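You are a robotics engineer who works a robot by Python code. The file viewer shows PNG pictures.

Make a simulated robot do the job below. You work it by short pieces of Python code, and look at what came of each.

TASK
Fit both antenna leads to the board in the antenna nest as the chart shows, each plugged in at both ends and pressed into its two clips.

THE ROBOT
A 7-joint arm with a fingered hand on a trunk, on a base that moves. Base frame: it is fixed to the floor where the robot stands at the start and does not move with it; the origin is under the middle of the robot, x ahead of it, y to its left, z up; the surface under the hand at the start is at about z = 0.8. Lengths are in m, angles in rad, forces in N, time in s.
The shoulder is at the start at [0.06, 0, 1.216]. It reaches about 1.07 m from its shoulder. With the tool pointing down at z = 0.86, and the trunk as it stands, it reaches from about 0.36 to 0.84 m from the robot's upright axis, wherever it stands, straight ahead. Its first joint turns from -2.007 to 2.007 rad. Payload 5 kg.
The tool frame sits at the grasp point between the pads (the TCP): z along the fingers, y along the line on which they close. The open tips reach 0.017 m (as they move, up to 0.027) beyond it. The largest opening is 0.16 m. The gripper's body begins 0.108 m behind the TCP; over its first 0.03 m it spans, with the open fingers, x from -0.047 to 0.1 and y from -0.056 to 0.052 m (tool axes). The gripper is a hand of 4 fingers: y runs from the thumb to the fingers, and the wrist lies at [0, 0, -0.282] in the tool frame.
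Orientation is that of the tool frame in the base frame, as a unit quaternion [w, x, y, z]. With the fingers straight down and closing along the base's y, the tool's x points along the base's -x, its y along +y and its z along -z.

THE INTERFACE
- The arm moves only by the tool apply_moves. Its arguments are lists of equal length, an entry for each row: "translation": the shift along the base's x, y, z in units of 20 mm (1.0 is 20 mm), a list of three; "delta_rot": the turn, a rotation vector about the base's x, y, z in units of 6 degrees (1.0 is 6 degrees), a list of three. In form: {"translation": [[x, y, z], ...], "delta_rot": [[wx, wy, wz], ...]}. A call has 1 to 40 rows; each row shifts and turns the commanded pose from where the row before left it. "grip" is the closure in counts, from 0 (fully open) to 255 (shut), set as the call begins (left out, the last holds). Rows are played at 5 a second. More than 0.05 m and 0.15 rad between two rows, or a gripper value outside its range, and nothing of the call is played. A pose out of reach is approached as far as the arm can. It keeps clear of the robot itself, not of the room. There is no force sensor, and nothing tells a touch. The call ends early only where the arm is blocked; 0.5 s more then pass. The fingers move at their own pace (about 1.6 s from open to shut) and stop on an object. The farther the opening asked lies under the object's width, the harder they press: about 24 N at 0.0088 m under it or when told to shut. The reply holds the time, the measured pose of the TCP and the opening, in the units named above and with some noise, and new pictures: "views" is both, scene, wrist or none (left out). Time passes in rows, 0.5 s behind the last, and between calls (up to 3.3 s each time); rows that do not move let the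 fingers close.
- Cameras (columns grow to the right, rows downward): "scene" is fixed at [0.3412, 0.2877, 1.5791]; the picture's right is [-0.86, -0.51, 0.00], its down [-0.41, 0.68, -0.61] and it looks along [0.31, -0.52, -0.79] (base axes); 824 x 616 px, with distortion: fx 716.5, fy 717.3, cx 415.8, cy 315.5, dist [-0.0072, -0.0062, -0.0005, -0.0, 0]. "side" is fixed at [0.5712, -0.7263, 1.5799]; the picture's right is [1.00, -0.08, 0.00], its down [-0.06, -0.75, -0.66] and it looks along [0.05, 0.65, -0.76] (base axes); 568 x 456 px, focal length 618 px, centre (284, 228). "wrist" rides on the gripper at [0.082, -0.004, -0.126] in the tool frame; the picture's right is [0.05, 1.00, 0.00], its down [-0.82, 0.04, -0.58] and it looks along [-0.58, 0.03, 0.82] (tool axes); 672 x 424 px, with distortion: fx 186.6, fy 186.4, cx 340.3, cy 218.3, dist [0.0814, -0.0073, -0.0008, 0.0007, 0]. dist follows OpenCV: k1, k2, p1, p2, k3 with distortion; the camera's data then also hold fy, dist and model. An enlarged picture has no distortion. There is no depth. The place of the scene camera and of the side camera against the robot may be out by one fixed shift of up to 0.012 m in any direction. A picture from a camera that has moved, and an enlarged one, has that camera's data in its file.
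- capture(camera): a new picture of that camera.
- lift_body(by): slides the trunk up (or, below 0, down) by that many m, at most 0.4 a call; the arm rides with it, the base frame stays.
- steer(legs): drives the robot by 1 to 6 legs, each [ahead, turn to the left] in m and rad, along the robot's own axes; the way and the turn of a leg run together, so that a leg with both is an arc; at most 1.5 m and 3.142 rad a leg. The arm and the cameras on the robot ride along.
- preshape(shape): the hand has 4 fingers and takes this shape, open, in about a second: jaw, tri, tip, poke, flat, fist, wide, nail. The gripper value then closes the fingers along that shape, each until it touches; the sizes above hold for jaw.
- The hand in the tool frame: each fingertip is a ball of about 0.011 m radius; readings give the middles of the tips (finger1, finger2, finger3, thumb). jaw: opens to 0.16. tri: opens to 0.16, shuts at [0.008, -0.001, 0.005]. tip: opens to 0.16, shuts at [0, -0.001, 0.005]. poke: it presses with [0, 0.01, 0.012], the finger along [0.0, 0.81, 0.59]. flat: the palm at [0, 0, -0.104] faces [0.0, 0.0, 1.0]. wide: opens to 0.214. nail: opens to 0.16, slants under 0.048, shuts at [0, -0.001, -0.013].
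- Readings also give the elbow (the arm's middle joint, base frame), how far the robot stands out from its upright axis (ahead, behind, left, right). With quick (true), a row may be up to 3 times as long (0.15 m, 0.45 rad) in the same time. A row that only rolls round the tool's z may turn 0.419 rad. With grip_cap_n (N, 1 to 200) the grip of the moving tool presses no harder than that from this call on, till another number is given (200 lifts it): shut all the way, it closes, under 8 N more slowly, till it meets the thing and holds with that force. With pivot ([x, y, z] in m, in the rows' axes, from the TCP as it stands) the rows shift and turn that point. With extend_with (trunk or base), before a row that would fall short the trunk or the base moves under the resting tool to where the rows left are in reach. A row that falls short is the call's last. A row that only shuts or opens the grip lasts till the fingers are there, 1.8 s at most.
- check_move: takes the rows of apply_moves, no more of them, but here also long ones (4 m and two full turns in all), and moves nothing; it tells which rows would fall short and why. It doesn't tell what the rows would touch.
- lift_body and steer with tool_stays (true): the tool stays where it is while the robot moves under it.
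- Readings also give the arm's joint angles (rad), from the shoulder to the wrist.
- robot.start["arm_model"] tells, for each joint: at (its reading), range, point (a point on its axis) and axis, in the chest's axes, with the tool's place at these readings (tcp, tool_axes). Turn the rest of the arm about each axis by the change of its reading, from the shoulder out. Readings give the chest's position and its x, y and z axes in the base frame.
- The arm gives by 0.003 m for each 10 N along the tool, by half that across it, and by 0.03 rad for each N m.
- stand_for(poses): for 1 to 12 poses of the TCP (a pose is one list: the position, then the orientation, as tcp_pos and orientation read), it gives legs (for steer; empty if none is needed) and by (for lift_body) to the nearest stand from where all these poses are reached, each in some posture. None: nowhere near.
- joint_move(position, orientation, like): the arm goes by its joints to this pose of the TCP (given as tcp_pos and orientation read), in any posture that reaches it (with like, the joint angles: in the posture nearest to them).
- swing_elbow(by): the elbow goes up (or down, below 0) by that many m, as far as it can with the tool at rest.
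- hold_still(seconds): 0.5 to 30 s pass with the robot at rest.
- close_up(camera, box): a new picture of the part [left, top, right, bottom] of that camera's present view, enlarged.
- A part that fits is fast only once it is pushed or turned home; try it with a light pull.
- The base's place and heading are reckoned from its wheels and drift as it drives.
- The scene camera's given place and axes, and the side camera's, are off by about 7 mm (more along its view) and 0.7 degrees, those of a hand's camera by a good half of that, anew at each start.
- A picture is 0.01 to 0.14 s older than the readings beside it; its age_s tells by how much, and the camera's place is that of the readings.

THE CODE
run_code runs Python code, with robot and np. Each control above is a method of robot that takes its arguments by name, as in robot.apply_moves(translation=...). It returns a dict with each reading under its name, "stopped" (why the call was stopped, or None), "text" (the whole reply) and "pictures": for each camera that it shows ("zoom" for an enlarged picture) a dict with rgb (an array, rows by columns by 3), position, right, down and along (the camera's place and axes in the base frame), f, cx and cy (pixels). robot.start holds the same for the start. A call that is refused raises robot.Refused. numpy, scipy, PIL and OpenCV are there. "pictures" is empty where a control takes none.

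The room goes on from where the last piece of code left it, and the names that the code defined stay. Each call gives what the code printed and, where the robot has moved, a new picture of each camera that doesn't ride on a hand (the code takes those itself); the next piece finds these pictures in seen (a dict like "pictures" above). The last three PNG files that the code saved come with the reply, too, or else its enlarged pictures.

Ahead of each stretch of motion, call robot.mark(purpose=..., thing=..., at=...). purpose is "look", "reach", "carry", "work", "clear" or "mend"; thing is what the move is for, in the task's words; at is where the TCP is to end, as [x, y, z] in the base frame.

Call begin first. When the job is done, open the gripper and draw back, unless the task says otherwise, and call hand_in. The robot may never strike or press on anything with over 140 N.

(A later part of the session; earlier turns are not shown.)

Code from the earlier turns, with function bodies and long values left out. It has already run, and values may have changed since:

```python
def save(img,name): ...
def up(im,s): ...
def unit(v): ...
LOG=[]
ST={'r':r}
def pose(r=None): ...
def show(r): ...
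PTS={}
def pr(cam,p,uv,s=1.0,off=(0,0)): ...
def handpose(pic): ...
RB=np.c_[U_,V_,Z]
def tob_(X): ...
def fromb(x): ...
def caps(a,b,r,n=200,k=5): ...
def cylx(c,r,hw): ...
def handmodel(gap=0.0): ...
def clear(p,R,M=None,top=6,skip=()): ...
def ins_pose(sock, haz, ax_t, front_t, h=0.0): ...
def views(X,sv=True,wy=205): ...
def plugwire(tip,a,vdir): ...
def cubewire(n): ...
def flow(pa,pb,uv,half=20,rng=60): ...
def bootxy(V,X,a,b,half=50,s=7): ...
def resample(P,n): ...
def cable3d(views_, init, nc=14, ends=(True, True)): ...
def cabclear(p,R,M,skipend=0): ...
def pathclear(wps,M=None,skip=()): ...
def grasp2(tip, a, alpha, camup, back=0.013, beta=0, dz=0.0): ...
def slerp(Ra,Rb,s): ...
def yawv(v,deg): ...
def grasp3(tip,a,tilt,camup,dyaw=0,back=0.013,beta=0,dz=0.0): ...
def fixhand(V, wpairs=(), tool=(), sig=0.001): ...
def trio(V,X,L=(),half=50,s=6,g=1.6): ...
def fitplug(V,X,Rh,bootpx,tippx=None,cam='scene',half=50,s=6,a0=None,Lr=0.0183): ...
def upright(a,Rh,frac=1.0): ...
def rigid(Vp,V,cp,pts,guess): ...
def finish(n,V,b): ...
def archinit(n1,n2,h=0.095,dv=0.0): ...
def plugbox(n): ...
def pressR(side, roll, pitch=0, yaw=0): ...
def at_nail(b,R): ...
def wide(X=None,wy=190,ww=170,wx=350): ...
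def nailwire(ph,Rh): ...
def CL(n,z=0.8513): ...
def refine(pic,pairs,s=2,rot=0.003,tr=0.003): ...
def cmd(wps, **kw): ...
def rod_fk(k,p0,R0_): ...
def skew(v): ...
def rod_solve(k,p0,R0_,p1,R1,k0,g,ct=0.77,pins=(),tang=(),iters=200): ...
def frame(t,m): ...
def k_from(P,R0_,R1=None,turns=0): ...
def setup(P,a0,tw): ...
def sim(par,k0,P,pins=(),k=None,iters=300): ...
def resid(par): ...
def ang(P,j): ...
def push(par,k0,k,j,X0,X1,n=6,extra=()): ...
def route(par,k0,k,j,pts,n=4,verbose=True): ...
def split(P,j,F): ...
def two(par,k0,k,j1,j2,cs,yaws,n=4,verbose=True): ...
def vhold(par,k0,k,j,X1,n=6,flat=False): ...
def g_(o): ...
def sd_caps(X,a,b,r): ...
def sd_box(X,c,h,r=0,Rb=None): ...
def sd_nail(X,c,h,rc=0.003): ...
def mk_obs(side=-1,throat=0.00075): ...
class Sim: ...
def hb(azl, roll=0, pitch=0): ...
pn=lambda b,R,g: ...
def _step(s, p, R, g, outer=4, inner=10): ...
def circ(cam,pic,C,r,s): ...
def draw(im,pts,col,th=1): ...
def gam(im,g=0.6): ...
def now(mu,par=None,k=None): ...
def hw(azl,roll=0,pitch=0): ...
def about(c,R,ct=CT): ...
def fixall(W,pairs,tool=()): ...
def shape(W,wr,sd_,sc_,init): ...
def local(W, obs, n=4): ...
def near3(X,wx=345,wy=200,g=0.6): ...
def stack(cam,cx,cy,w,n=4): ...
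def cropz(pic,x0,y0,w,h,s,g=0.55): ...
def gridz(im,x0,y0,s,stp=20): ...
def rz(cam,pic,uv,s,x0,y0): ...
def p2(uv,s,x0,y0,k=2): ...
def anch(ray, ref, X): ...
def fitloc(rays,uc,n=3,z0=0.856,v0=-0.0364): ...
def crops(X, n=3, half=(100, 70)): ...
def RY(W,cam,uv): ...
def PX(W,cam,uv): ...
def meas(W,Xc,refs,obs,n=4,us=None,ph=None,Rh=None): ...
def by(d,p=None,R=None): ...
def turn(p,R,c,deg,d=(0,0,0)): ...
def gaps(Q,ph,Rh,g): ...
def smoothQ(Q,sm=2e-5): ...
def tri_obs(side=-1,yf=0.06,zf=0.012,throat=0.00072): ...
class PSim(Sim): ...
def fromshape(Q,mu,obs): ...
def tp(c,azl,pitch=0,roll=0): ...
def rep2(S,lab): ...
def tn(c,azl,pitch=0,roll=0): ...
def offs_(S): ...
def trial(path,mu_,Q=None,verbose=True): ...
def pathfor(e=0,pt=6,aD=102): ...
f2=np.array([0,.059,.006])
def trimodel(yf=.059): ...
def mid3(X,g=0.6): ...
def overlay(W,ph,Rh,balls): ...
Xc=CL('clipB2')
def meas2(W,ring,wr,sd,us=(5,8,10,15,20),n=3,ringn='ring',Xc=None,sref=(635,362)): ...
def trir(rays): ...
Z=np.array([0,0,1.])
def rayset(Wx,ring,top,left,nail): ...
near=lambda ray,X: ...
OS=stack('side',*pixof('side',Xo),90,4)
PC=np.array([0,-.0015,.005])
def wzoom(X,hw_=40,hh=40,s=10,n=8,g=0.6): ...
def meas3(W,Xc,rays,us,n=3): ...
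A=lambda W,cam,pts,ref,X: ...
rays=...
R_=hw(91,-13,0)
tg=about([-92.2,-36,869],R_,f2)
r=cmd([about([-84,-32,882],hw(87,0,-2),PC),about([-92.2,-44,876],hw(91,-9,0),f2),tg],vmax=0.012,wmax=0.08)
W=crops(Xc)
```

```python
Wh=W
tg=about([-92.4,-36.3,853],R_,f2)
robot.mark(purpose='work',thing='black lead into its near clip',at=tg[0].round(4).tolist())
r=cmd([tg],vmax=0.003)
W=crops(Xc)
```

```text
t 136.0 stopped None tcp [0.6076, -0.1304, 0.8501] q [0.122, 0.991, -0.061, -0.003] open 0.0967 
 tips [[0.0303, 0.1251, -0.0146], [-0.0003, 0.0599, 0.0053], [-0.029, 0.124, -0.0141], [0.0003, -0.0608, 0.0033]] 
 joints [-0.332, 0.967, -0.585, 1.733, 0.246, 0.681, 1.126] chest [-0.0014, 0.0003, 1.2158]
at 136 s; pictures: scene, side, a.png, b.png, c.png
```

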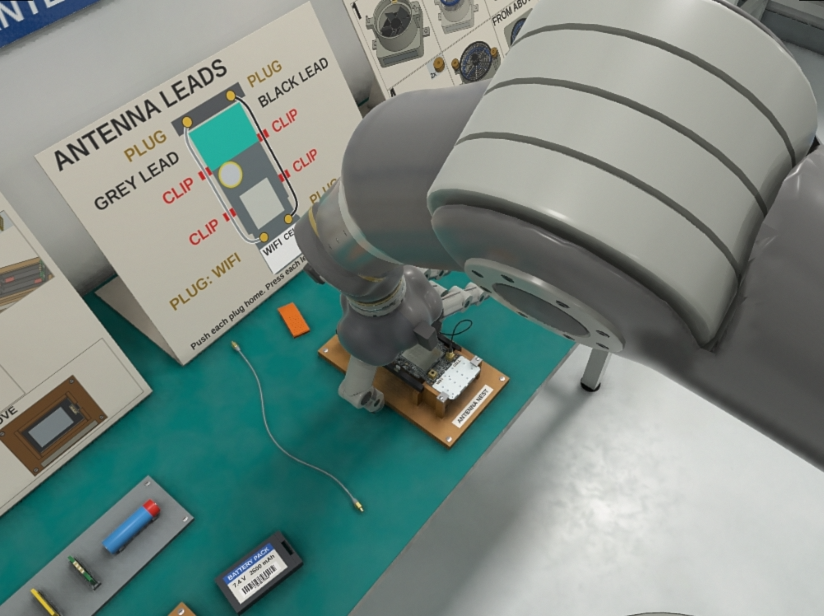

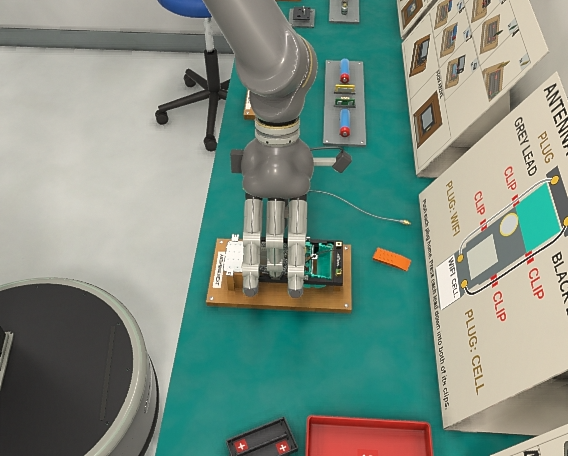

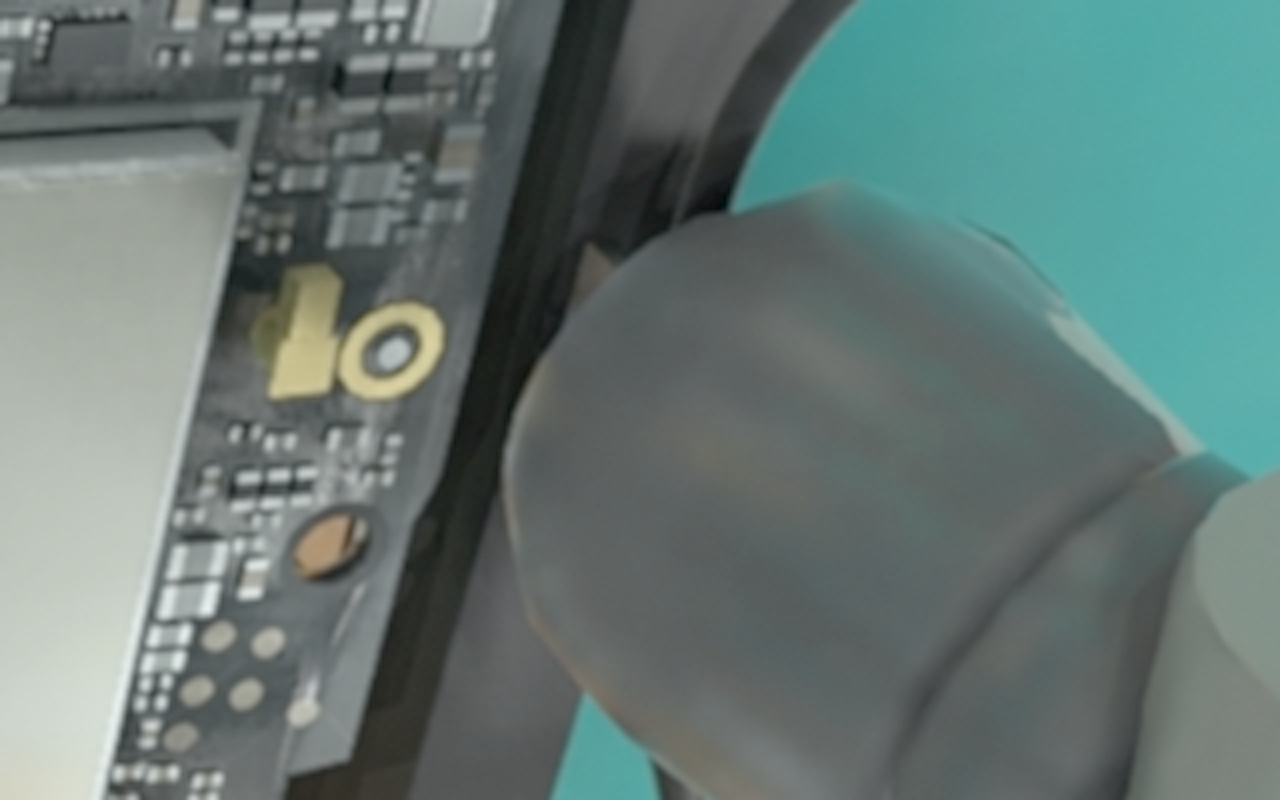

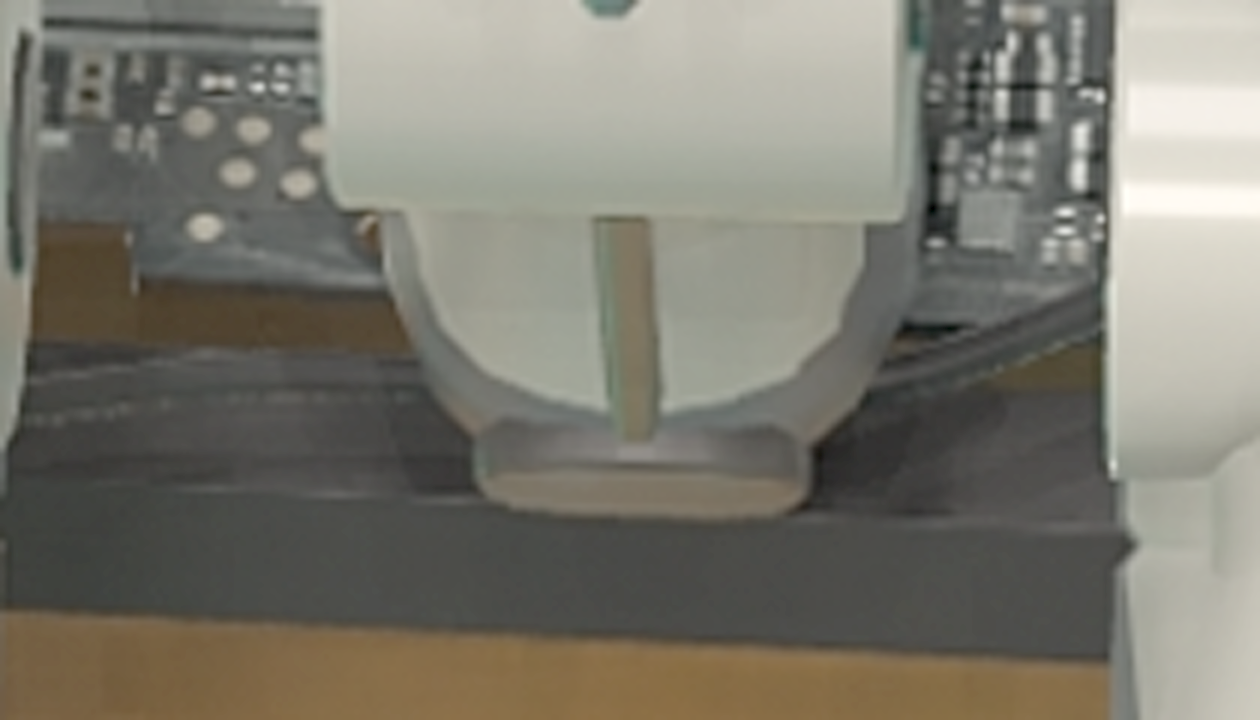

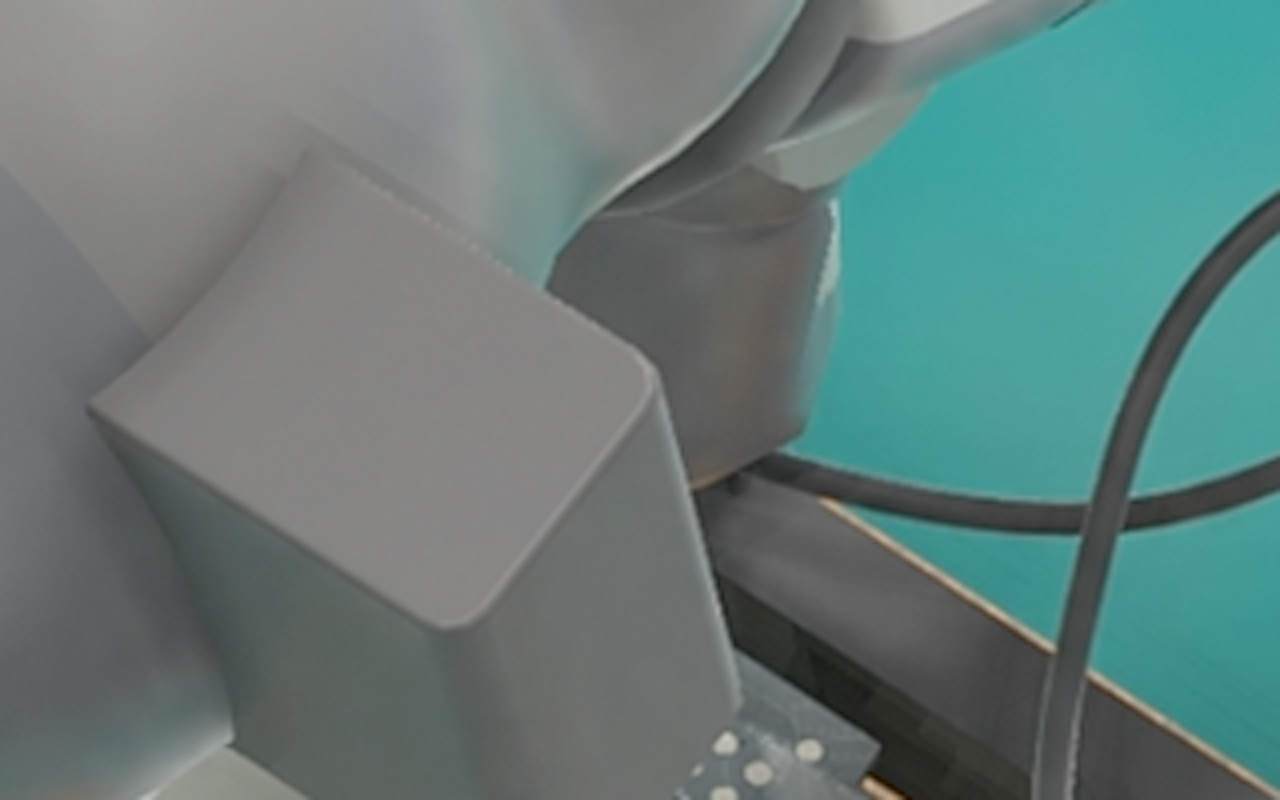

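```python
pz,Rz=fromb([-.086,-.043,.940])+RB@[.001,0,-.0002],hw(189,0,0)
def onplane(ray,p,R,x):
    o,d=ray;ot=(o-p)@R;dt=d@R;return (ot+dt*(x-ot[0])/dt[0])*1000
for nm,uv,x in(('joint face',(248,182),-.0435),('nail top near',(424,152),-.036),('nail edge near',(462,266),-.035),('nail edge far',(477,255),-.025)):
    print(nm,onplane(pr('side',OS,uv,2),pz,Rz,x).round(1))
save(cropz(OS,60,40,200,140,7,0.8),'a')
Wp=W
save(np.vstack([cropz(w['side'],W['o']['side'][1],W['o']['side'][2]+40,210,50,6,0.45) for w in (Wh,Wp)]),'b')
```

```text
joint face [-43.5 107.1 -38.9]
nail top near [-36.  127.3 -32.3]
nail edge near [-35.  133.9 -12. ]
nail edge far [-25.  138.9  -1. ]
at 136 s; pictures: a.png, b.png
```

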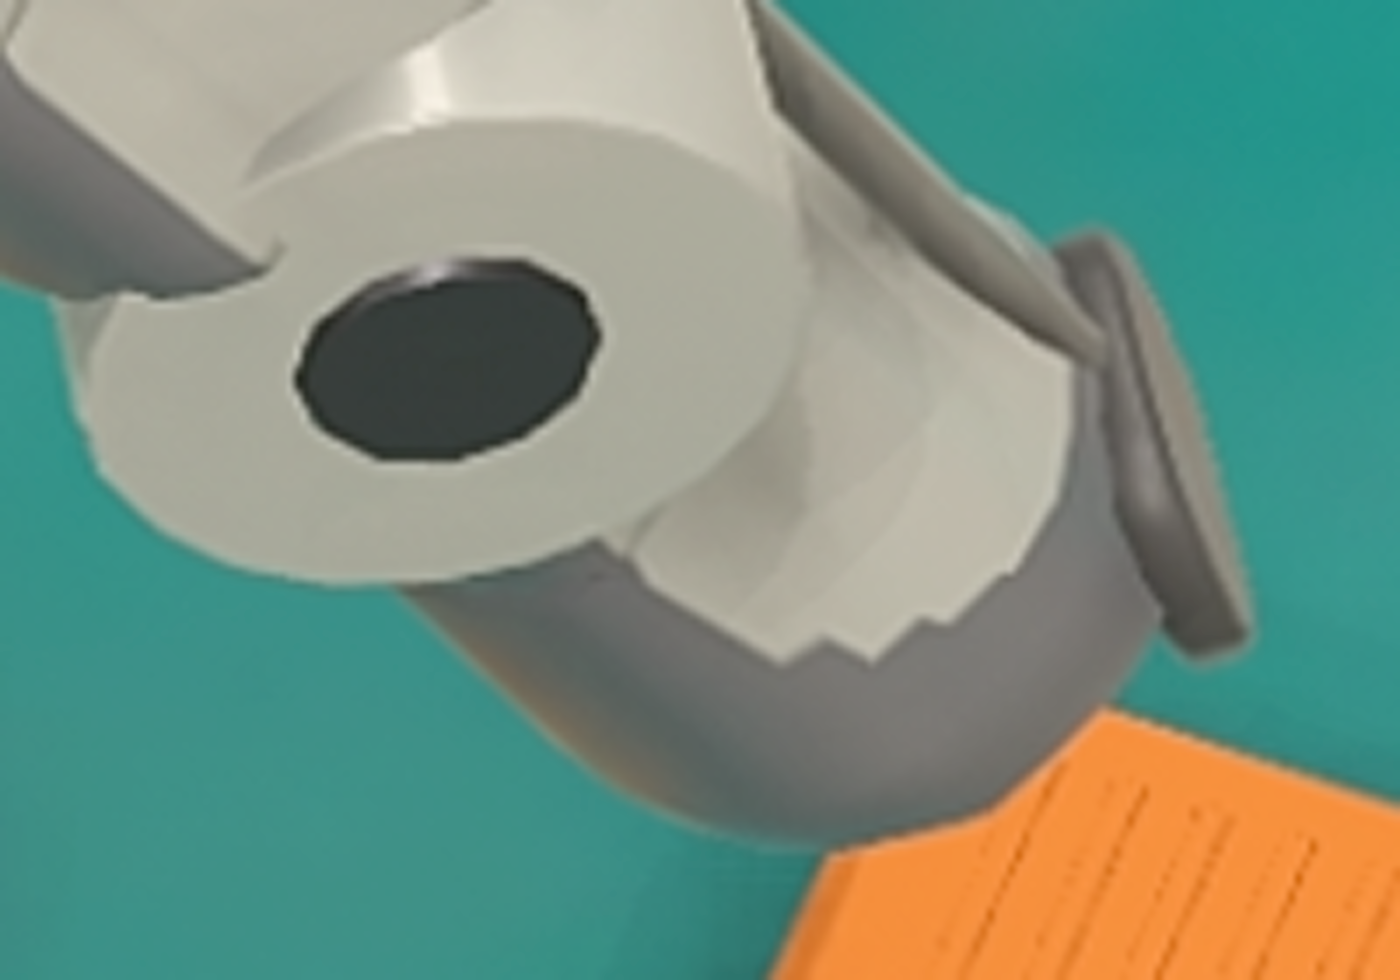

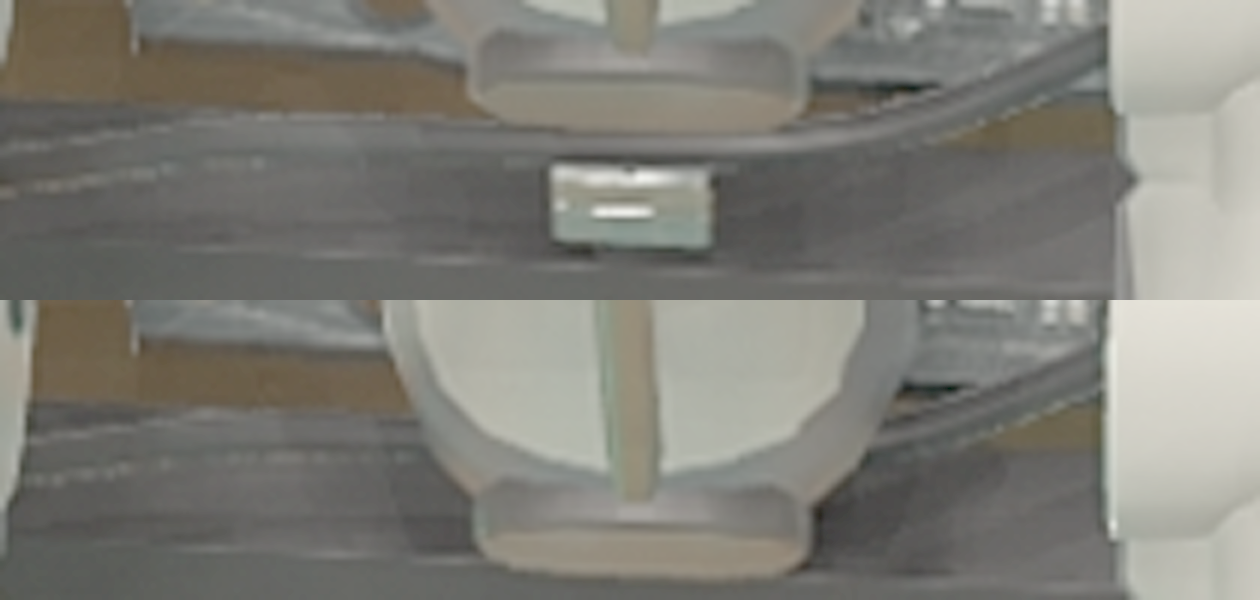

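```python
P=stack('wrist',425,210,130,4);save(gam(up(P['rgb'],2),0.7),'a');Pf=P
```

```text
at 136 s; pictures: a.png
```

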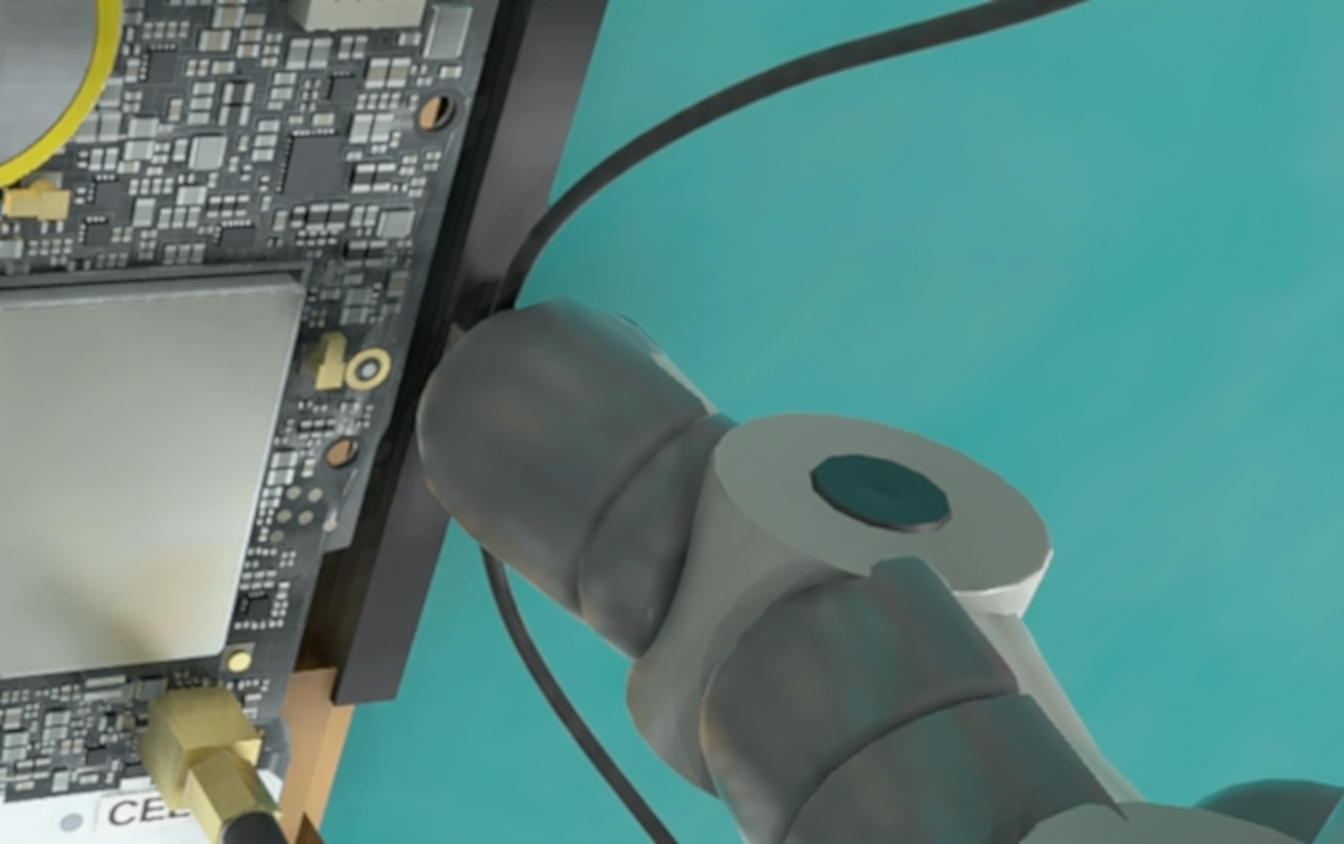

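```python
p_,R_h=handpose(Pf)
for x in(.011,.012,.0135): print(x,onplane(pr('wrist',Pf,(881,491),2),p_,R_h,x).round(1),[onplane(pr('wrist',Pf,q,2),p_,R_h,x).round(1) for q in((716,455),(1052,550))])
print('nail sliver',[onplane(pr('wrist',Pf,q,2),p_,R_h,.0065).round(1) for q in((618,314),(640,326),(662,352))])
for x in(.011,.012,.0135): print(onplane(pr('side',OS,(248,182),2),pz,Rz,-.03-x).round(1))
```

```text
0.011 [ 11.   72.9 -18.6] [array([ 11.,  63., -15.]), array([ 11. ,  81.5, -24.8])]
0.012 [ 12.   71.9 -20.1] [array([ 12. ,  62.1, -16.5]), array([ 12. ,  80.3, -26.2])]
0.0135 [ 13.5  70.3 -22.4] [array([ 13.5,  60.7, -18.9]), array([ 13.5,  78.5, -28.3])]
nail sliver [array([ 6.5, 67. , 12.7]), array([ 6.5, 68.1, 10.8]), array([ 6.5, 68.5,  6.8])]
[-41.  107.9 -35.8]
[-42.  107.6 -37. ]
[-43.5 107.1 -38.9]
at 136 s; pictures: none, as the robot has not moved
```

```python
R_=hw(91,-18,0)
r=cmd([about([-92.4,-36.3,863],hw(91,-13,0),f2),about([-92.4,-37.3,863],R_,f2),about([-92.4,-37.3,860.5],R_,f2),about([-92.4,-37.3,854],R_,f2)],vmax=0.003,wmax=0.04)
W=crops(Xc)
```

```text
t 138.7 stopped None tcp [0.6085, -0.1317, 0.8451] q [0.162, 0.985, -0.063, -0.005] open 0.0987 
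 tips [[0.0303, 0.1251, -0.0146], [-0.0007, 0.0611, 0.0059], [-0.029, 0.124, -0.0141], [0.0003, -0.0608, 0.0033]] 
 joints [-0.412, 1.021, -0.646, 1.723, 0.22, 0.679, 1.206] chest [-0.0011, 0.0003, 1.2158]
at 139 s; pictures: scene, side, a.png, b.png, c.png
```

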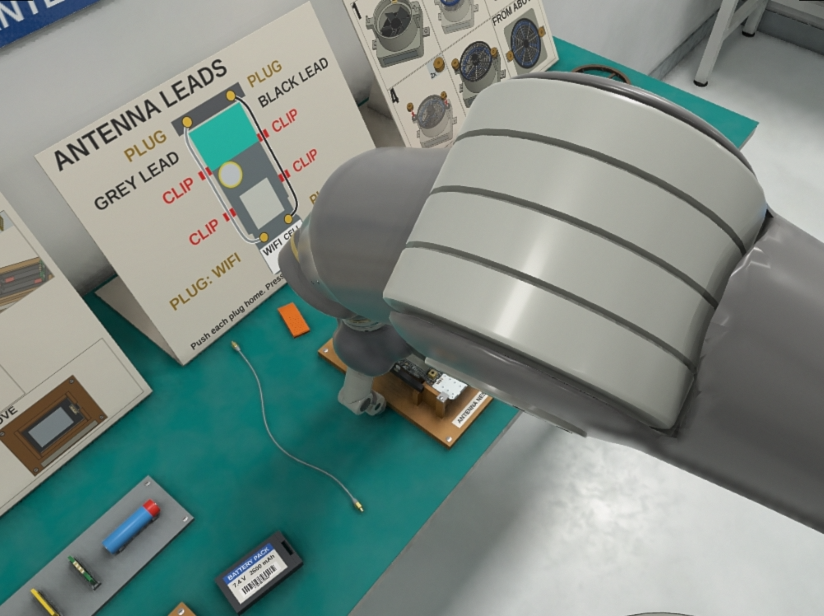

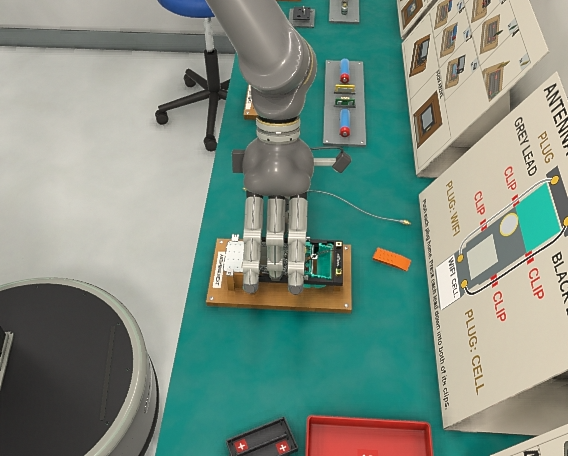

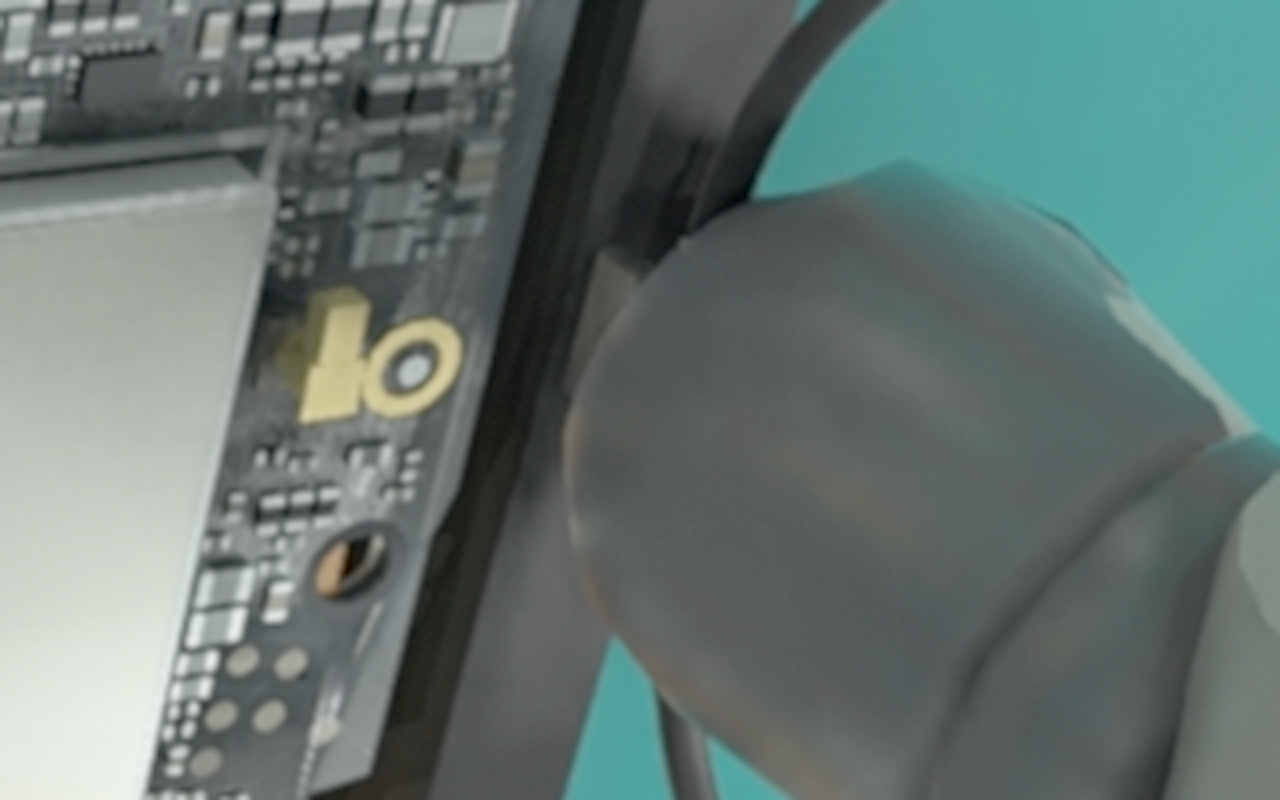

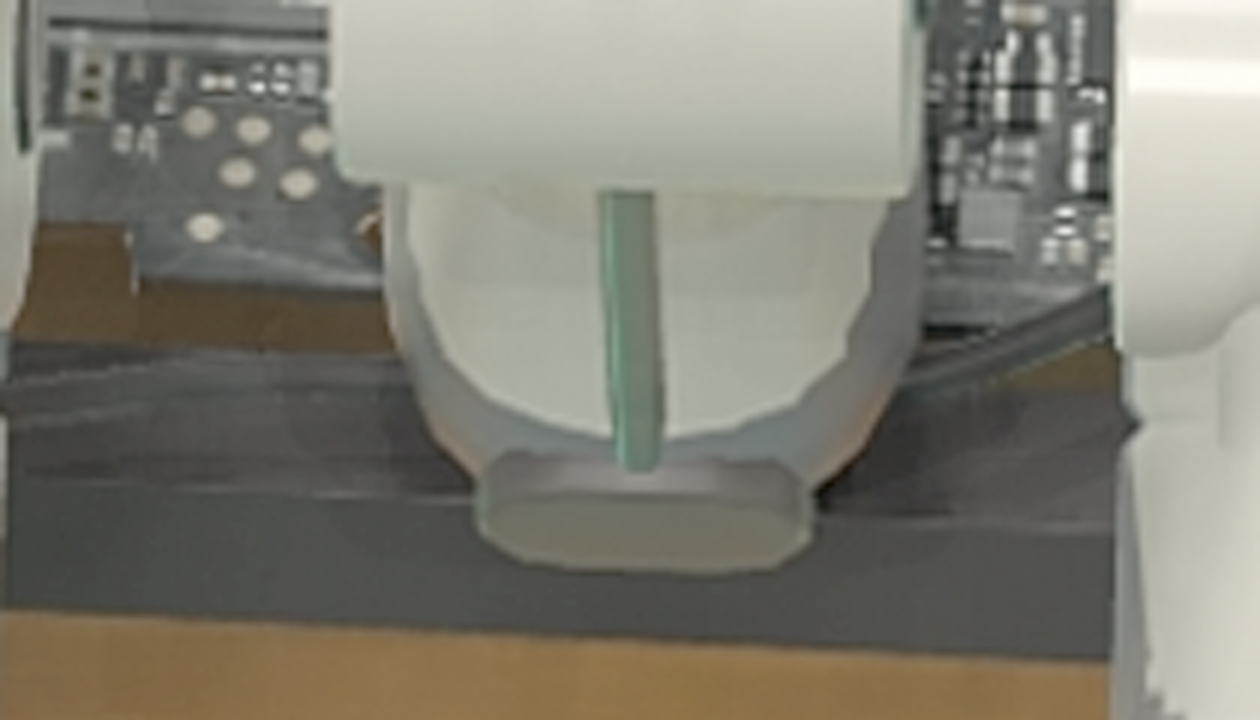

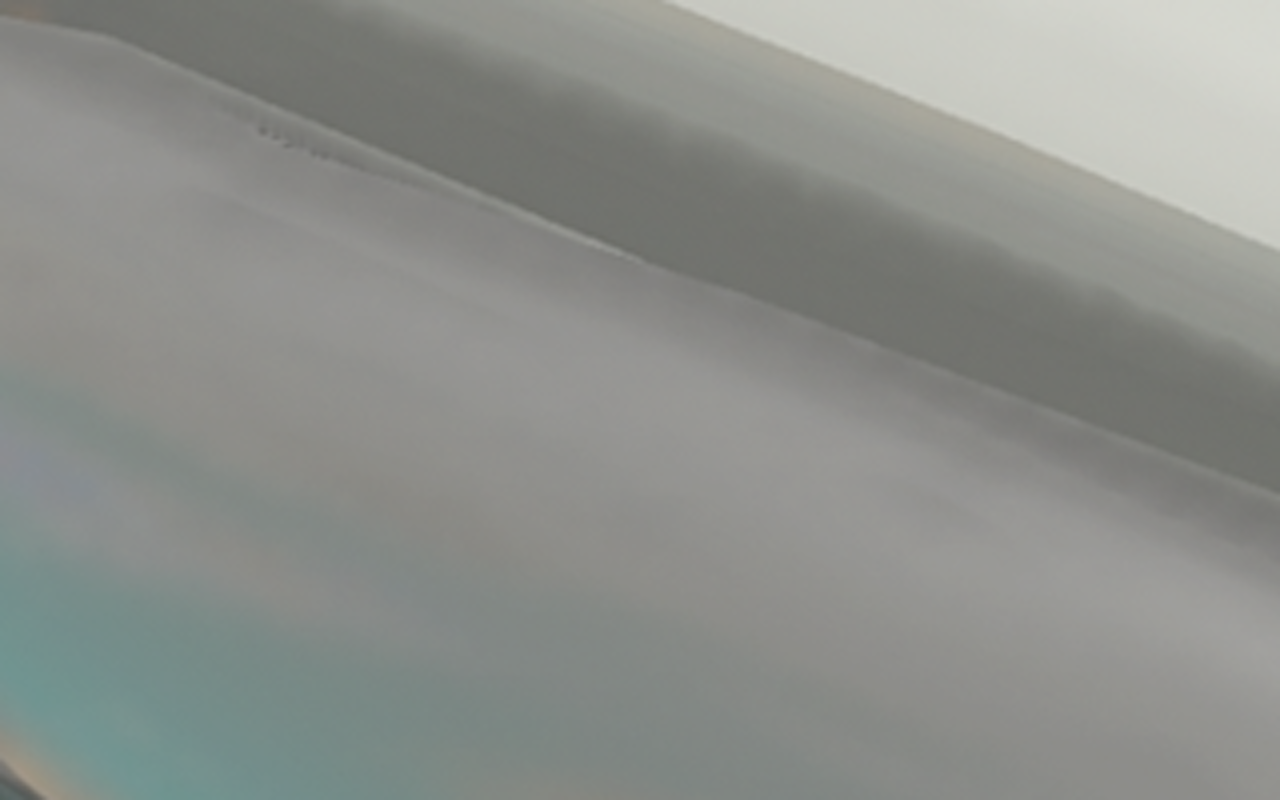

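```python
for i,r in enumerate(LOG):
    p,R=pose(r);z=R[:,2];x=R[:,0]
    if r['time']<62: print(i,r['time'],r['shape'],(tob_(p)*1000).round(0),'z az %.0f el %.0f'%(np.degrees(np.arctan2(z[1],z[0])),np.degrees(np.arcsin(z[2]))),'x az %.0f el %.0f'%(np.degrees(np.arctan2(x[1],x[0])),np.degrees(np.arcsin(x[2]))),'yel %.0f'%np.degrees(np.arcsin(R[2,1])),r['opening'],np.round(np.array(r['fingertips'])[:,1:]*1000).astype(int).tolist(),np.round(r['joint angles'],1).tolist())
print([ (j['range']) for j in (robot.start['arm_model']['joints'] if 'joints' in robot.start['arm_model'] else [])])
```

```text
0 4.3 nail [  70. -132.  874.] z az 51 el -90 x az -168 el -0 yel 0 0.0174 [[123, -13], [19, -12], [122, -12], [-22, -14]] [0.5, 1.3, 0.3, 0.8, -0.7, 1.3, -2.5]
1 7.6 nail [-186. -222.  819.] z az 180 el -70 x az -166 el 20 yel 5 0.0178 [[122, -12], [19, -12], [122, -13], [-22, -14]] [0.7, 1.1, 0.1, 1.4, -0.7, 1.2, -2.5]
2 8.9 nail [-185. -225.  801.] z az 179 el -69 x az -166 el 20 yel 5 0.0184 [[122, -12], [19, -12], [122, -13], [-22, -14]] [0.7, 1.1, 0.1, 1.4, -0.7, 1.2, -2.5]
3 11.8 nail [-185. -225.  831.] z az 179 el -69 x az -165 el 20 yel 5 0.0 [[111, -4], [8, -11], [115, -6], [-14, -14]] [0.7, 1.1, 0.2, 1.4, -0.7, 1.2, -2.5]
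4 13.5 nail [-174. -197.  870.] z az 160 el -80 x az -166 el 8 yel 5 0.0 [[104, 0], [8, -11], [112, -5], [-14, -14]] [0.8, 0.9, 0.3, 1.6, -0.6, 1.0, -2.5]
5 17.5 nail [-126.  -15.  891.] z az -12 el -20 x az 168 el -70 yel -0 0.0 [[98, 3], [7, -11], [99, 3], [-14, -14]] [1.2, 1.3, 0.6, 2.4, 0.1, -1.6, -1.9]
6 19.5 nail [-129.  -15.  866.] z az -8 el -14 x az 170 el -76 yel 0 0.0 [[102, 1], [7, -11], [102, 1], [-14, -14]] [1.2, 1.4, 0.5, 2.3, -0.2, -1.6, -1.8]
7 20.7 nail [-129.  -14.  862.] z az -9 el -14 x az 170 el -76 yel 0 0.0 [[102, 1], [7, -11], [102, 1], [-14, -14]] [1.2, 1.4, 0.5, 2.3, -0.2, -1.6, -1.8]
8 21.7 nail [-129.  -14.  861.] z az -8 el -14 x az 170 el -76 yel 0 0.0 [[98, 3], [7, -11], [99, 3], [-14, -14]] [1.2, 1.4, 0.5, 2.3, -0.2, -1.6, -1.8]
9 22.4 nail [-129.  -14.  861.] z az -8 el -14 x az 171 el -76 yel 0 0.0 [[94, 4], [7, -11], [94, 4], [-14, -14]] [1.2, 1.4, 0.5, 2.3, -0.2, -1.6, -1.8]
10 23.0 nail [-129.  -14.  861.] z az -8 el -14 x az 170 el -76 yel 0 0.0 [[94, 4], [7, -11], [94, 4], [-14, -14]] [1.2, 1.4, 0.5, 2.3, -0.2, -1.6, -1.8]
11 23.4 nail [-129.  -14.  862.] z az -9 el -14 x az 170 el -76 yel 0 0.0 [[94, 4], [7, -11], [94, 4], [-14, -14]] [1.2, 1.4, 0.5, 2.3, -0.2, -1.6, -1.8]
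12 25.2 nail [-130.  -14.  864.] z az -9 el -14 x az 170 el -76 yel 0 0.0076 [[124, -15], [15, -11], [124, -15], [-17, -14]] [1.2, 1.4, 0.5, 2.3, -0.2, -1.6, -1.8]
13 25.6 nail [-128.  -15.  865.] z az -8 el -14 x az 170 el -76 yel 0 0.0076 [[124, -15], [15, -11], [124, -15], [-17, -14]] [1.2, 1.4, 0.5, 2.3, -0.2, -1.6, -1.8]
14 27.7 nail [-129.  -15.  863.] z az -8 el -14 x az 170 el -76 yel 0 0.0002 [[95, 4], [8, -12], [98, 2], [-13, -13]] [1.2, 1.4, 0.5, 2.3, -0.2, -1.6, -1.8]
15 28.3 nail [-129.  -14.  863.] z az -8 el -14 x az 170 el -76 yel 0 0.0002 [[95, 5], [8, -12], [96, 4], [-13, -13]] [1.2, 1.4, 0.5, 2.3, -0.2, -1.6, -1.8]
16 30.0 nail [-128.  -16.  865.] z az -8 el -14 x az 170 el -76 yel 0 0.0002 [[113, -4], [9, -11], [113, -6], [-14, -14]] [1.2, 1.4, 0.5, 2.3, -0.2, -1.6, -1.8]
17 32.3 nail [-140.  -14.  876.] z az -9 el -14 x az 169 el -76 yel 0 0.0186 [[125, -15], [20, -11], [123, -13], [-22, -14]] [1.2, 1.4, 0.5, 2.4, -0.2, -1.6, -1.8]
18 36.3 nail [  67. -120.  821.] z az -99 el -90 x az 161 el -0 yel -0 0.0186 [[125, -15], [20, -11], [124, -13], [-22, -14]] [0.3, 1.4, -0.3, 0.7, -0.0, 1.3, -2.1]
19 37.6 nail [  70. -121.  807.] z az 0 el -90 x az 161 el 0 yel 0 0.0186 [[125, -15], [20, -11], [124, -13], [-22, -14]] [0.3, 1.4, -0.3, 0.7, -0.0, 1.2, -2.1]
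20 38.2 nail [  70. -122.  803.] z az 0 el -90 x az 161 el 0 yel 0 0.0186 [[125, -15], [20, -11], [124, -13], [-22, -14]] [0.3, 1.4, -0.3, 0.7, -0.0, 1.2, -2.1]
21 41.1 nail [  65. -118.  828.] z az 0 el -90 x az 161 el 0 yel 0 0.0001 [[99, 2], [8, -13], [110, -3], [-14, -14]] [0.3, 1.3, -0.3, 0.8, -0.0, 1.2, -2.1]
22 46.4 nail [  2. -25. 878.] z az 58 el -14 x az 56 el 76 yel -0 0.0001 [[95, 5], [8, -11], [103, 2], [-14, -14]] [0.7, 1.4, -0.0, 1.1, 0.8, 1.8, -1.5]
23 48.1 nail [  3. -27. 868.] z az 58 el -20 x az 58 el 70 yel 0 0.0001 [[95, 5], [8, -11], [103, 2], [-14, -14]] [0.7, 1.4, -0.1, 1.2, 0.8, 1.7, -1.5]
24 49.5 nail [  3. -26. 863.] z az 58 el -20 x az 58 el 70 yel 0 0.0001 [[95, 5], [8, -11], [103, 2], [-14, -14]] [0.7, 1.4, -0.1, 1.1, 0.8, 1.7, -1.5]
25 50.0 nail [  3. -26. 863.] z az 58 el -20 x az 58 el 70 yel 0 0.0001 [[95, 5], [8, -11], [103, 2], [-14, -14]] [0.7, 1.4, -0.1, 1.1, 0.8, 1.7, -1.5]
26 51.5 nail [  3. -27. 865.] z az 58 el -20 x az 58 el 70 yel 0 0.0001 [[112, -6], [7, -12], [114, -6], [-14, -14]] [0.7, 1.4, -0.1, 1.2, 0.8, 1.7, -1.5]
27 53.4 nail [ -4. -41. 868.] z az 58 el -20 x az 58 el 70 yel 0 0.0177 [[121, -12], [19, -11], [124, -15], [-22, -14]] [0.7, 1.4, -0.1, 1.2, 0.8, 1.7, -1.5]
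28 57.4 nail [-96. -36. 965.] z az -157 el -90 x az -8 el -0 yel 0 0.0178 [[125, -15], [19, -11], [124, -14], [-22, -14]] [-0.4, 0.9, -1.0, 1.7, 0.6, 1.2, 0.4]
29 59.8 nail [-98. -34. 927.] z az 80 el -80 x az -8 el 0 yel -10 0.0178 [[125, -15], [19, -11], [124, -14], [-22, -14]] [-0.2, 0.9, -0.8, 1.7, 0.6, 1.2, 0.3]
30 61.6 nail [-98. -29. 893.] z az 80 el -80 x az -8 el 0 yel -10 0.0178 [[125, -15], [19, -11], [124, -14], [-22, -14]] [-0.2, 1.0, -0.8, 1.7, 0.7, 1.2, 0.3]
[]
at 139 s; pictures: none, as the robot has not moved
```

```python
tipB=PTS['gB_tip'].copy();bootB=PTS['gB_boot'].copy();tipB[2]=bootB[2]=0.8037;aB=unit(tipB-bootB);print(aB,np.degrees(np.arctan2(aB[1],aB[0])))
Mo=handmodel(0.018);Ms=handmodel(0.005)
for camup in(False,True):
  for tilt in(8,15):
    for beta in(3,6,9):
      for dy in(0,):
        p,R=grasp3(tipB,aB,tilt,camup,dy,0.013,beta)
        c=clear(p,R,Mo,top=12);print(camup,tilt,beta,(tob_(p)*1000).round(1),[x for x in c if x[1] in('fnail','tnail','park1','park3')])
def heldmodel():
    M=handmodel(0.0)
    for nm,x in(('park1',.03),('park3',-.03)):
        M[nm]=np.vstack([M[nm],caps([x,.094,.005],[x,.092,-.022],.0115,150),cylx(np.array([x,.092,-.022]),.0125,.0135),caps([x,.092,-.022],[x,.04,-.11],.015,80,8)])
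    return M
MH=heldmodel()
for haz in(70,85,100,115,130,145):
    for al in(10,18):
        ax=np.array([-np.cos(np.radians(al)),0,np.sin(np.radians(al))]);ft=np.array([-.0035,-.0015,-.0015])+ax*.0045
        p,R=ins_pose(PTS['wifi'],haz,ax,ft);print(haz,al,clear(p,R,MH,top=5))
```

```text
[-0.9369  0.3496  0.    ] 159.5360075352813
False 8 3 [-153.2  180.8  801.8] [(-4.5, 'park1', 'plate'), (0.6, 'tnail', 'table'), (2.6, 'fnail', 'table'), (9.5, 'park3', 'plate')]
False 8 6 [-153.2  180.7  801.9] [(-0.2, 'tnail', 'table'), (1.9, 'park1', 'plate'), (3.5, 'fnail', 'table'), (14.8, 'park3', 'plate')]
False 8 9 [-153.2  180.6  802. ] [(-0.9, 'tnail', 'table'), (4.3, 'fnail', 'table'), (6.5, 'park1', 'clampG'), (20.5, 'park3', 'plate')]
False 15 3 [-153.4  180.9  801.4] [(-4.8, 'park1', 'plate'), (-0.7, 'tnail', 'table'), (1.4, 'fnail', 'table'), (10.5, 'park3', 'plate')]
False 15 6 [-153.5  180.8  801.5] [(-2.3, 'park1', 'plate'), (-1.4, 'tnail', 'table'), (2.3, 'fnail', 'table'), (16.3, 'park3', 'plate')]
False 15 9 [-153.5  180.6  801.6] [(-2.2, 'tnail', 'table'), (3.2, 'fnail', 'table'), (4.1, 'park1', 'plate'), (22.4, 'park3', 'plate')]
True 8 3 [-152.5  184.   801.8] [(-4.0, 'park3', 'pack'), (-1.3, 'park1', 'pack'), (0.6, 'tnail', 'table'), (2.6, 'fnail', 'table')]
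True 8 6 [-152.5  184.1  801.9] [(-1.2, 'park3', 'pack'), (-0.2, 'tnail', 'table'), (3.5, 'fnail', 'table'), (5.1, 'park1', 'pack')]
True 8 9 [-152.4  184.1  802. ] [(-0.9, 'tnail', 'table'), (4.0, 'park3', 'pack'), (4.3, 'fnail', 'table'), (11.4, 'park1', 'pack')]
True 15 3 [-152.7  184.   801.4] [(-5.4, 'park3', 'pack'), (-0.7, 'tnail', 'table'), (1.4, 'fnail', 'table'), (1.6, 'park1', 'pack')]
True 15 6 [-152.7  184.1  801.5] [(-3.0, 'park3', 'pack'), (-1.4, 'tnail', 'table'), (2.3, 'fnail', 'table'), (8.0, 'park1', 'pack')]
True 15 9 [-152.7  184.3  801.6] [(-2.2, 'tnail', 'table'), (0.6, 'park3', 'pack'), (3.2, 'fnail', 'table'), (14.3, 'park1', 'pack')]
70 10 [(0.2, 'fdip', 'clampG'), (1.5, 'tdip', 'can'), (1.9, 'tnail', 'wifi'), (2.7, 'ttip', 'wifi'), (4.0, 'ftip', 'clampG')]
70 18 [(1.8, 'fdip', 'clampG'), (2.0, 'tnail', 'wifi'), (3.2, 'tdip', 'can'), (3.3, 'ttip', 'wifi'), (4.4, 'fnail', 'wifi')]
85 10 [(0.4, 'fdip', 'clampG'), (1.2, 'tdip', 'clipG2'), (1.9, 'tnail', 'wifi'), (2.8, 'ttip', 'wifi'), (3.7, 'ftip', 'clampG')]
85 18 [(1.9, 'fdip', 'clampG'), (1.9, 'tnail', 'wifi'), (2.6, 'tdip', 'clipG2'), (3.5, 'ttip', 'wifi'), (4.5, 'fnail', 'wifi')]
100 10 [(1.0, 'tdip', 'clipG2'), (1.5, 'fdip', 'clampG'), (1.6, 'tnail', 'wifi'), (3.2, 'ttip', 'wifi'), (3.8, 'ftip', 'clampG')]
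100 18 [(1.5, 'tnail', 'wifi'), (2.4, 'tdip', 'clipG2'), (3.6, 'ttip', 'wifi'), (3.8, 'fdip', 'clampG'), (4.4, 'fnail', 'wifi')]
115 10 [(1.1, 'tnail', 'wifi'), (3.0, 'fdip', 'clampG'), (3.6, 'ttip', 'wifi'), (3.7, 'fnail', 'wifi'), (4.9, 'ftip', 'wifi')]
115 18 [(1.1, 'tnail', 'wifi'), (4.0, 'fnail', 'wifi'), (4.1, 'ttip', 'wifi'), (5.3, 'fdip', 'board'), (5.4, 'ftip', 'wifi')]
130 10 [(1.4, 'tnail', 'wifi'), (3.1, 'fnail', 'wifi'), (3.7, 'fdip', 'board'), (3.9, 'ttip', 'wifi'), (4.8, 'ftip', 'wifi')]
130 18 [(1.7, 'tnail', 'wifi'), (3.2, 'fnail', 'wifi'), (4.4, 'ttip', 'wifi'), (5.2, 'ftip', 'wifi'), (5.3, 'fdip', 'board')]
145 10 [(2.1, 'tnail', 'wifi'), (3.3, 'fnail', 'wifi'), (3.4, 'ttip', 'wifi'), (3.7, 'fdip', 'board'), (4.0, 'ftip', 'wifi')]
145 18 [(2.4, 'tnail', 'wifi'), (3.2, 'fnail', 'wifi'), (4.1, 'ttip', 'wifi'), (4.5, 'ftip', 'wifi'), (5.3, 'fdip', 'board')]
at 139 s; pictures: none, as the robot has not moved
```

```python
pg,Rg=grasp3(tipB,aB,12,False,0,0.013,8)
Mg=handmodel(0.013);print((tob_(pg)*1000).round(1),clear(pg,Rg,Mg,top=6))
mid=(fromb([-.118,.085,.915]),slerp(hw(91,0,0),Rg,0.5))
robot.mark(purpose='clear',thing='black lead in its near clip',at=mid[0].round(4).tolist())
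r=cmd([by([0,0,22]),(fromb([-.098,.04,.905]),hw(90,-6,0)),mid],vmax=0.02,wmax=0.1)
r=robot.preshape(shape='nail');ST['r']=r;show(r)
hov=(pg+Z*0.018,Rg)
robot.mark(purpose='reach',thing='grey lead, plug for WIFI',at=pg.round(4).tolist())
r=cmd([(pg+Z*0.085+RB@[.005,-.02,0],Rg),(pg+Z*0.05,Rg)],vmax=0.012,wmax=0.1,grip=234,grip_cap_n=200)
```

```text
[-153.4  180.7  801.7] [(-1.0, 'tnail', 'table'), (-0.7, 'ttip', 'table'), (0.9, 'tdip', 'table'), (3.1, 'fnail', 'table'), (3.8, 'park1', 'plate'), (4.5, 'ftip', 'table')]
t 140.8 stopped None tcp [0.5912, -0.0672, 0.9159] q [0.026, 0.991, -0.121, -0.055] open 0.0971 
 tips [[0.0303, 0.1251, -0.0146], [0.0, 0.0576, 0.0069], [-0.029, 0.124, -0.0141], [0.0003, -0.0608, 0.0033]] 
 joints [-0.311, 0.815, -0.545, 1.728, 0.192, 0.99, 1.112] chest [0.0006, -0.0006, 1.2146]
t 141.7 stopped None tcp [0.5914, -0.0668, 0.9154] q [0.026, 0.991, -0.121, -0.055] open 0.1601 
 tips [[0.0303, 0.1251, -0.0146], [0.0004, 0.0908, 0.0061], [-0.029, 0.124, -0.0141], [0.0005, -0.0902, 0.0049]] 
 joints [-0.309, 0.815, -0.545, 1.728, 0.192, 0.991, 1.11] chest [0.0006, -0.0005, 1.2146]
t 144.8 stopped None tcp [0.5705, 0.034, 0.8521] q [0.051, 0.976, -0.182, -0.113] open 0.0147 
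 tips [[0.0302, 0.1247, -0.015], [0.0005, 0.0157, -0.0117], [-0.029, 0.124, -0.0141], [-0.0001, -0.0208, -0.0142]] 
 joints [-0.475, 0.977, -0.531, 1.651, 0.222, 1.077, 1.368] chest [0.0006, -0.0004, 1.2146]
at 145 s; pictures: scene, side
```

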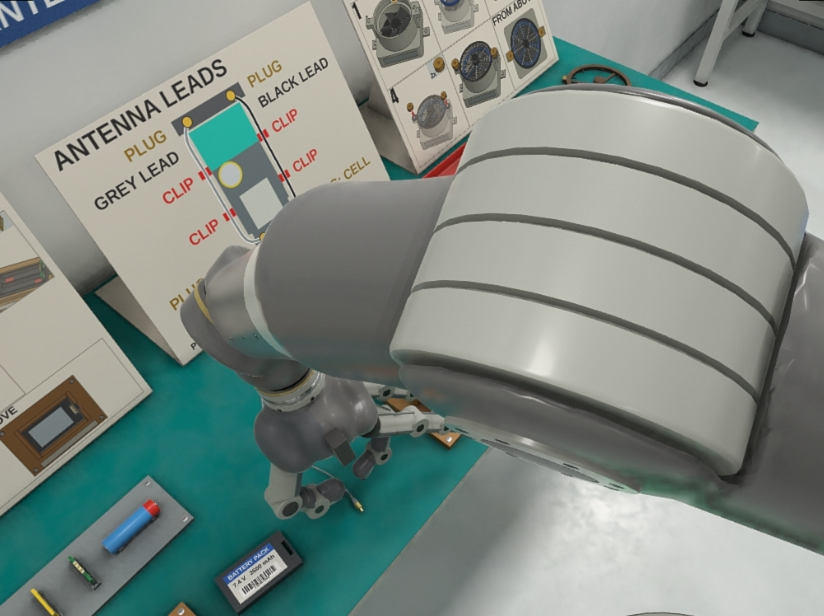

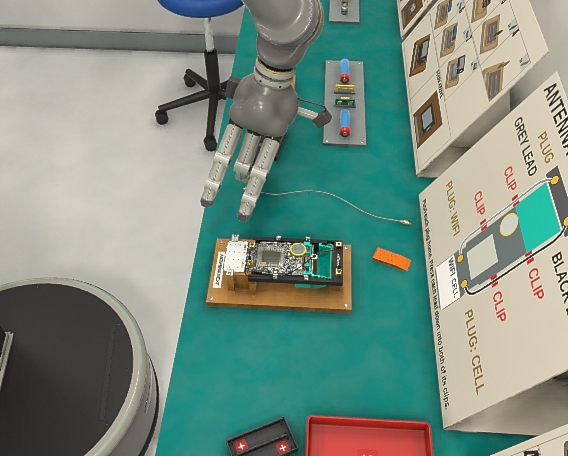

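```python
pg,Rg=grasp3(tipB,aB,9,False,0,0.013,5.5)
print(clear(pg,Rg,Mg,top=6))
r=cmd([(pg+Z*0.014,Rg)],vmax=0.012)
Xg=tipB-aB*0.0095
V=views(Xg);save(trio(V,Xg,plugwire(tipB,aB,Z),half=60,s=5),'b')
```

```text
[(0.0, 'tnail', 'table'), (0.3, 'park1', 'plate'), (0.4, 'ttip', 'table'), (2.9, 'fnail', 'table'), (3.7, 'tdip', 'table'), (4.0, 'ftip', 'table')]
t 146.2 stopped None tcp [0.5708, 0.0336, 0.8161] q [0.034, 0.979, -0.182, -0.087] open 0.013 
 tips [[0.03, 0.1247, -0.0147], [0.0005, 0.0157, -0.0117], [-0.0299, 0.1238, -0.0148], [0.0006, -0.0193, -0.0142]] 
 joints [-0.447, 1.007, -0.487, 1.693, 0.332, 0.92, 1.358] chest [0.0007, -0.0003, 1.2146]
at 146 s; pictures: scene, side, a.png, c.png, b.png
```

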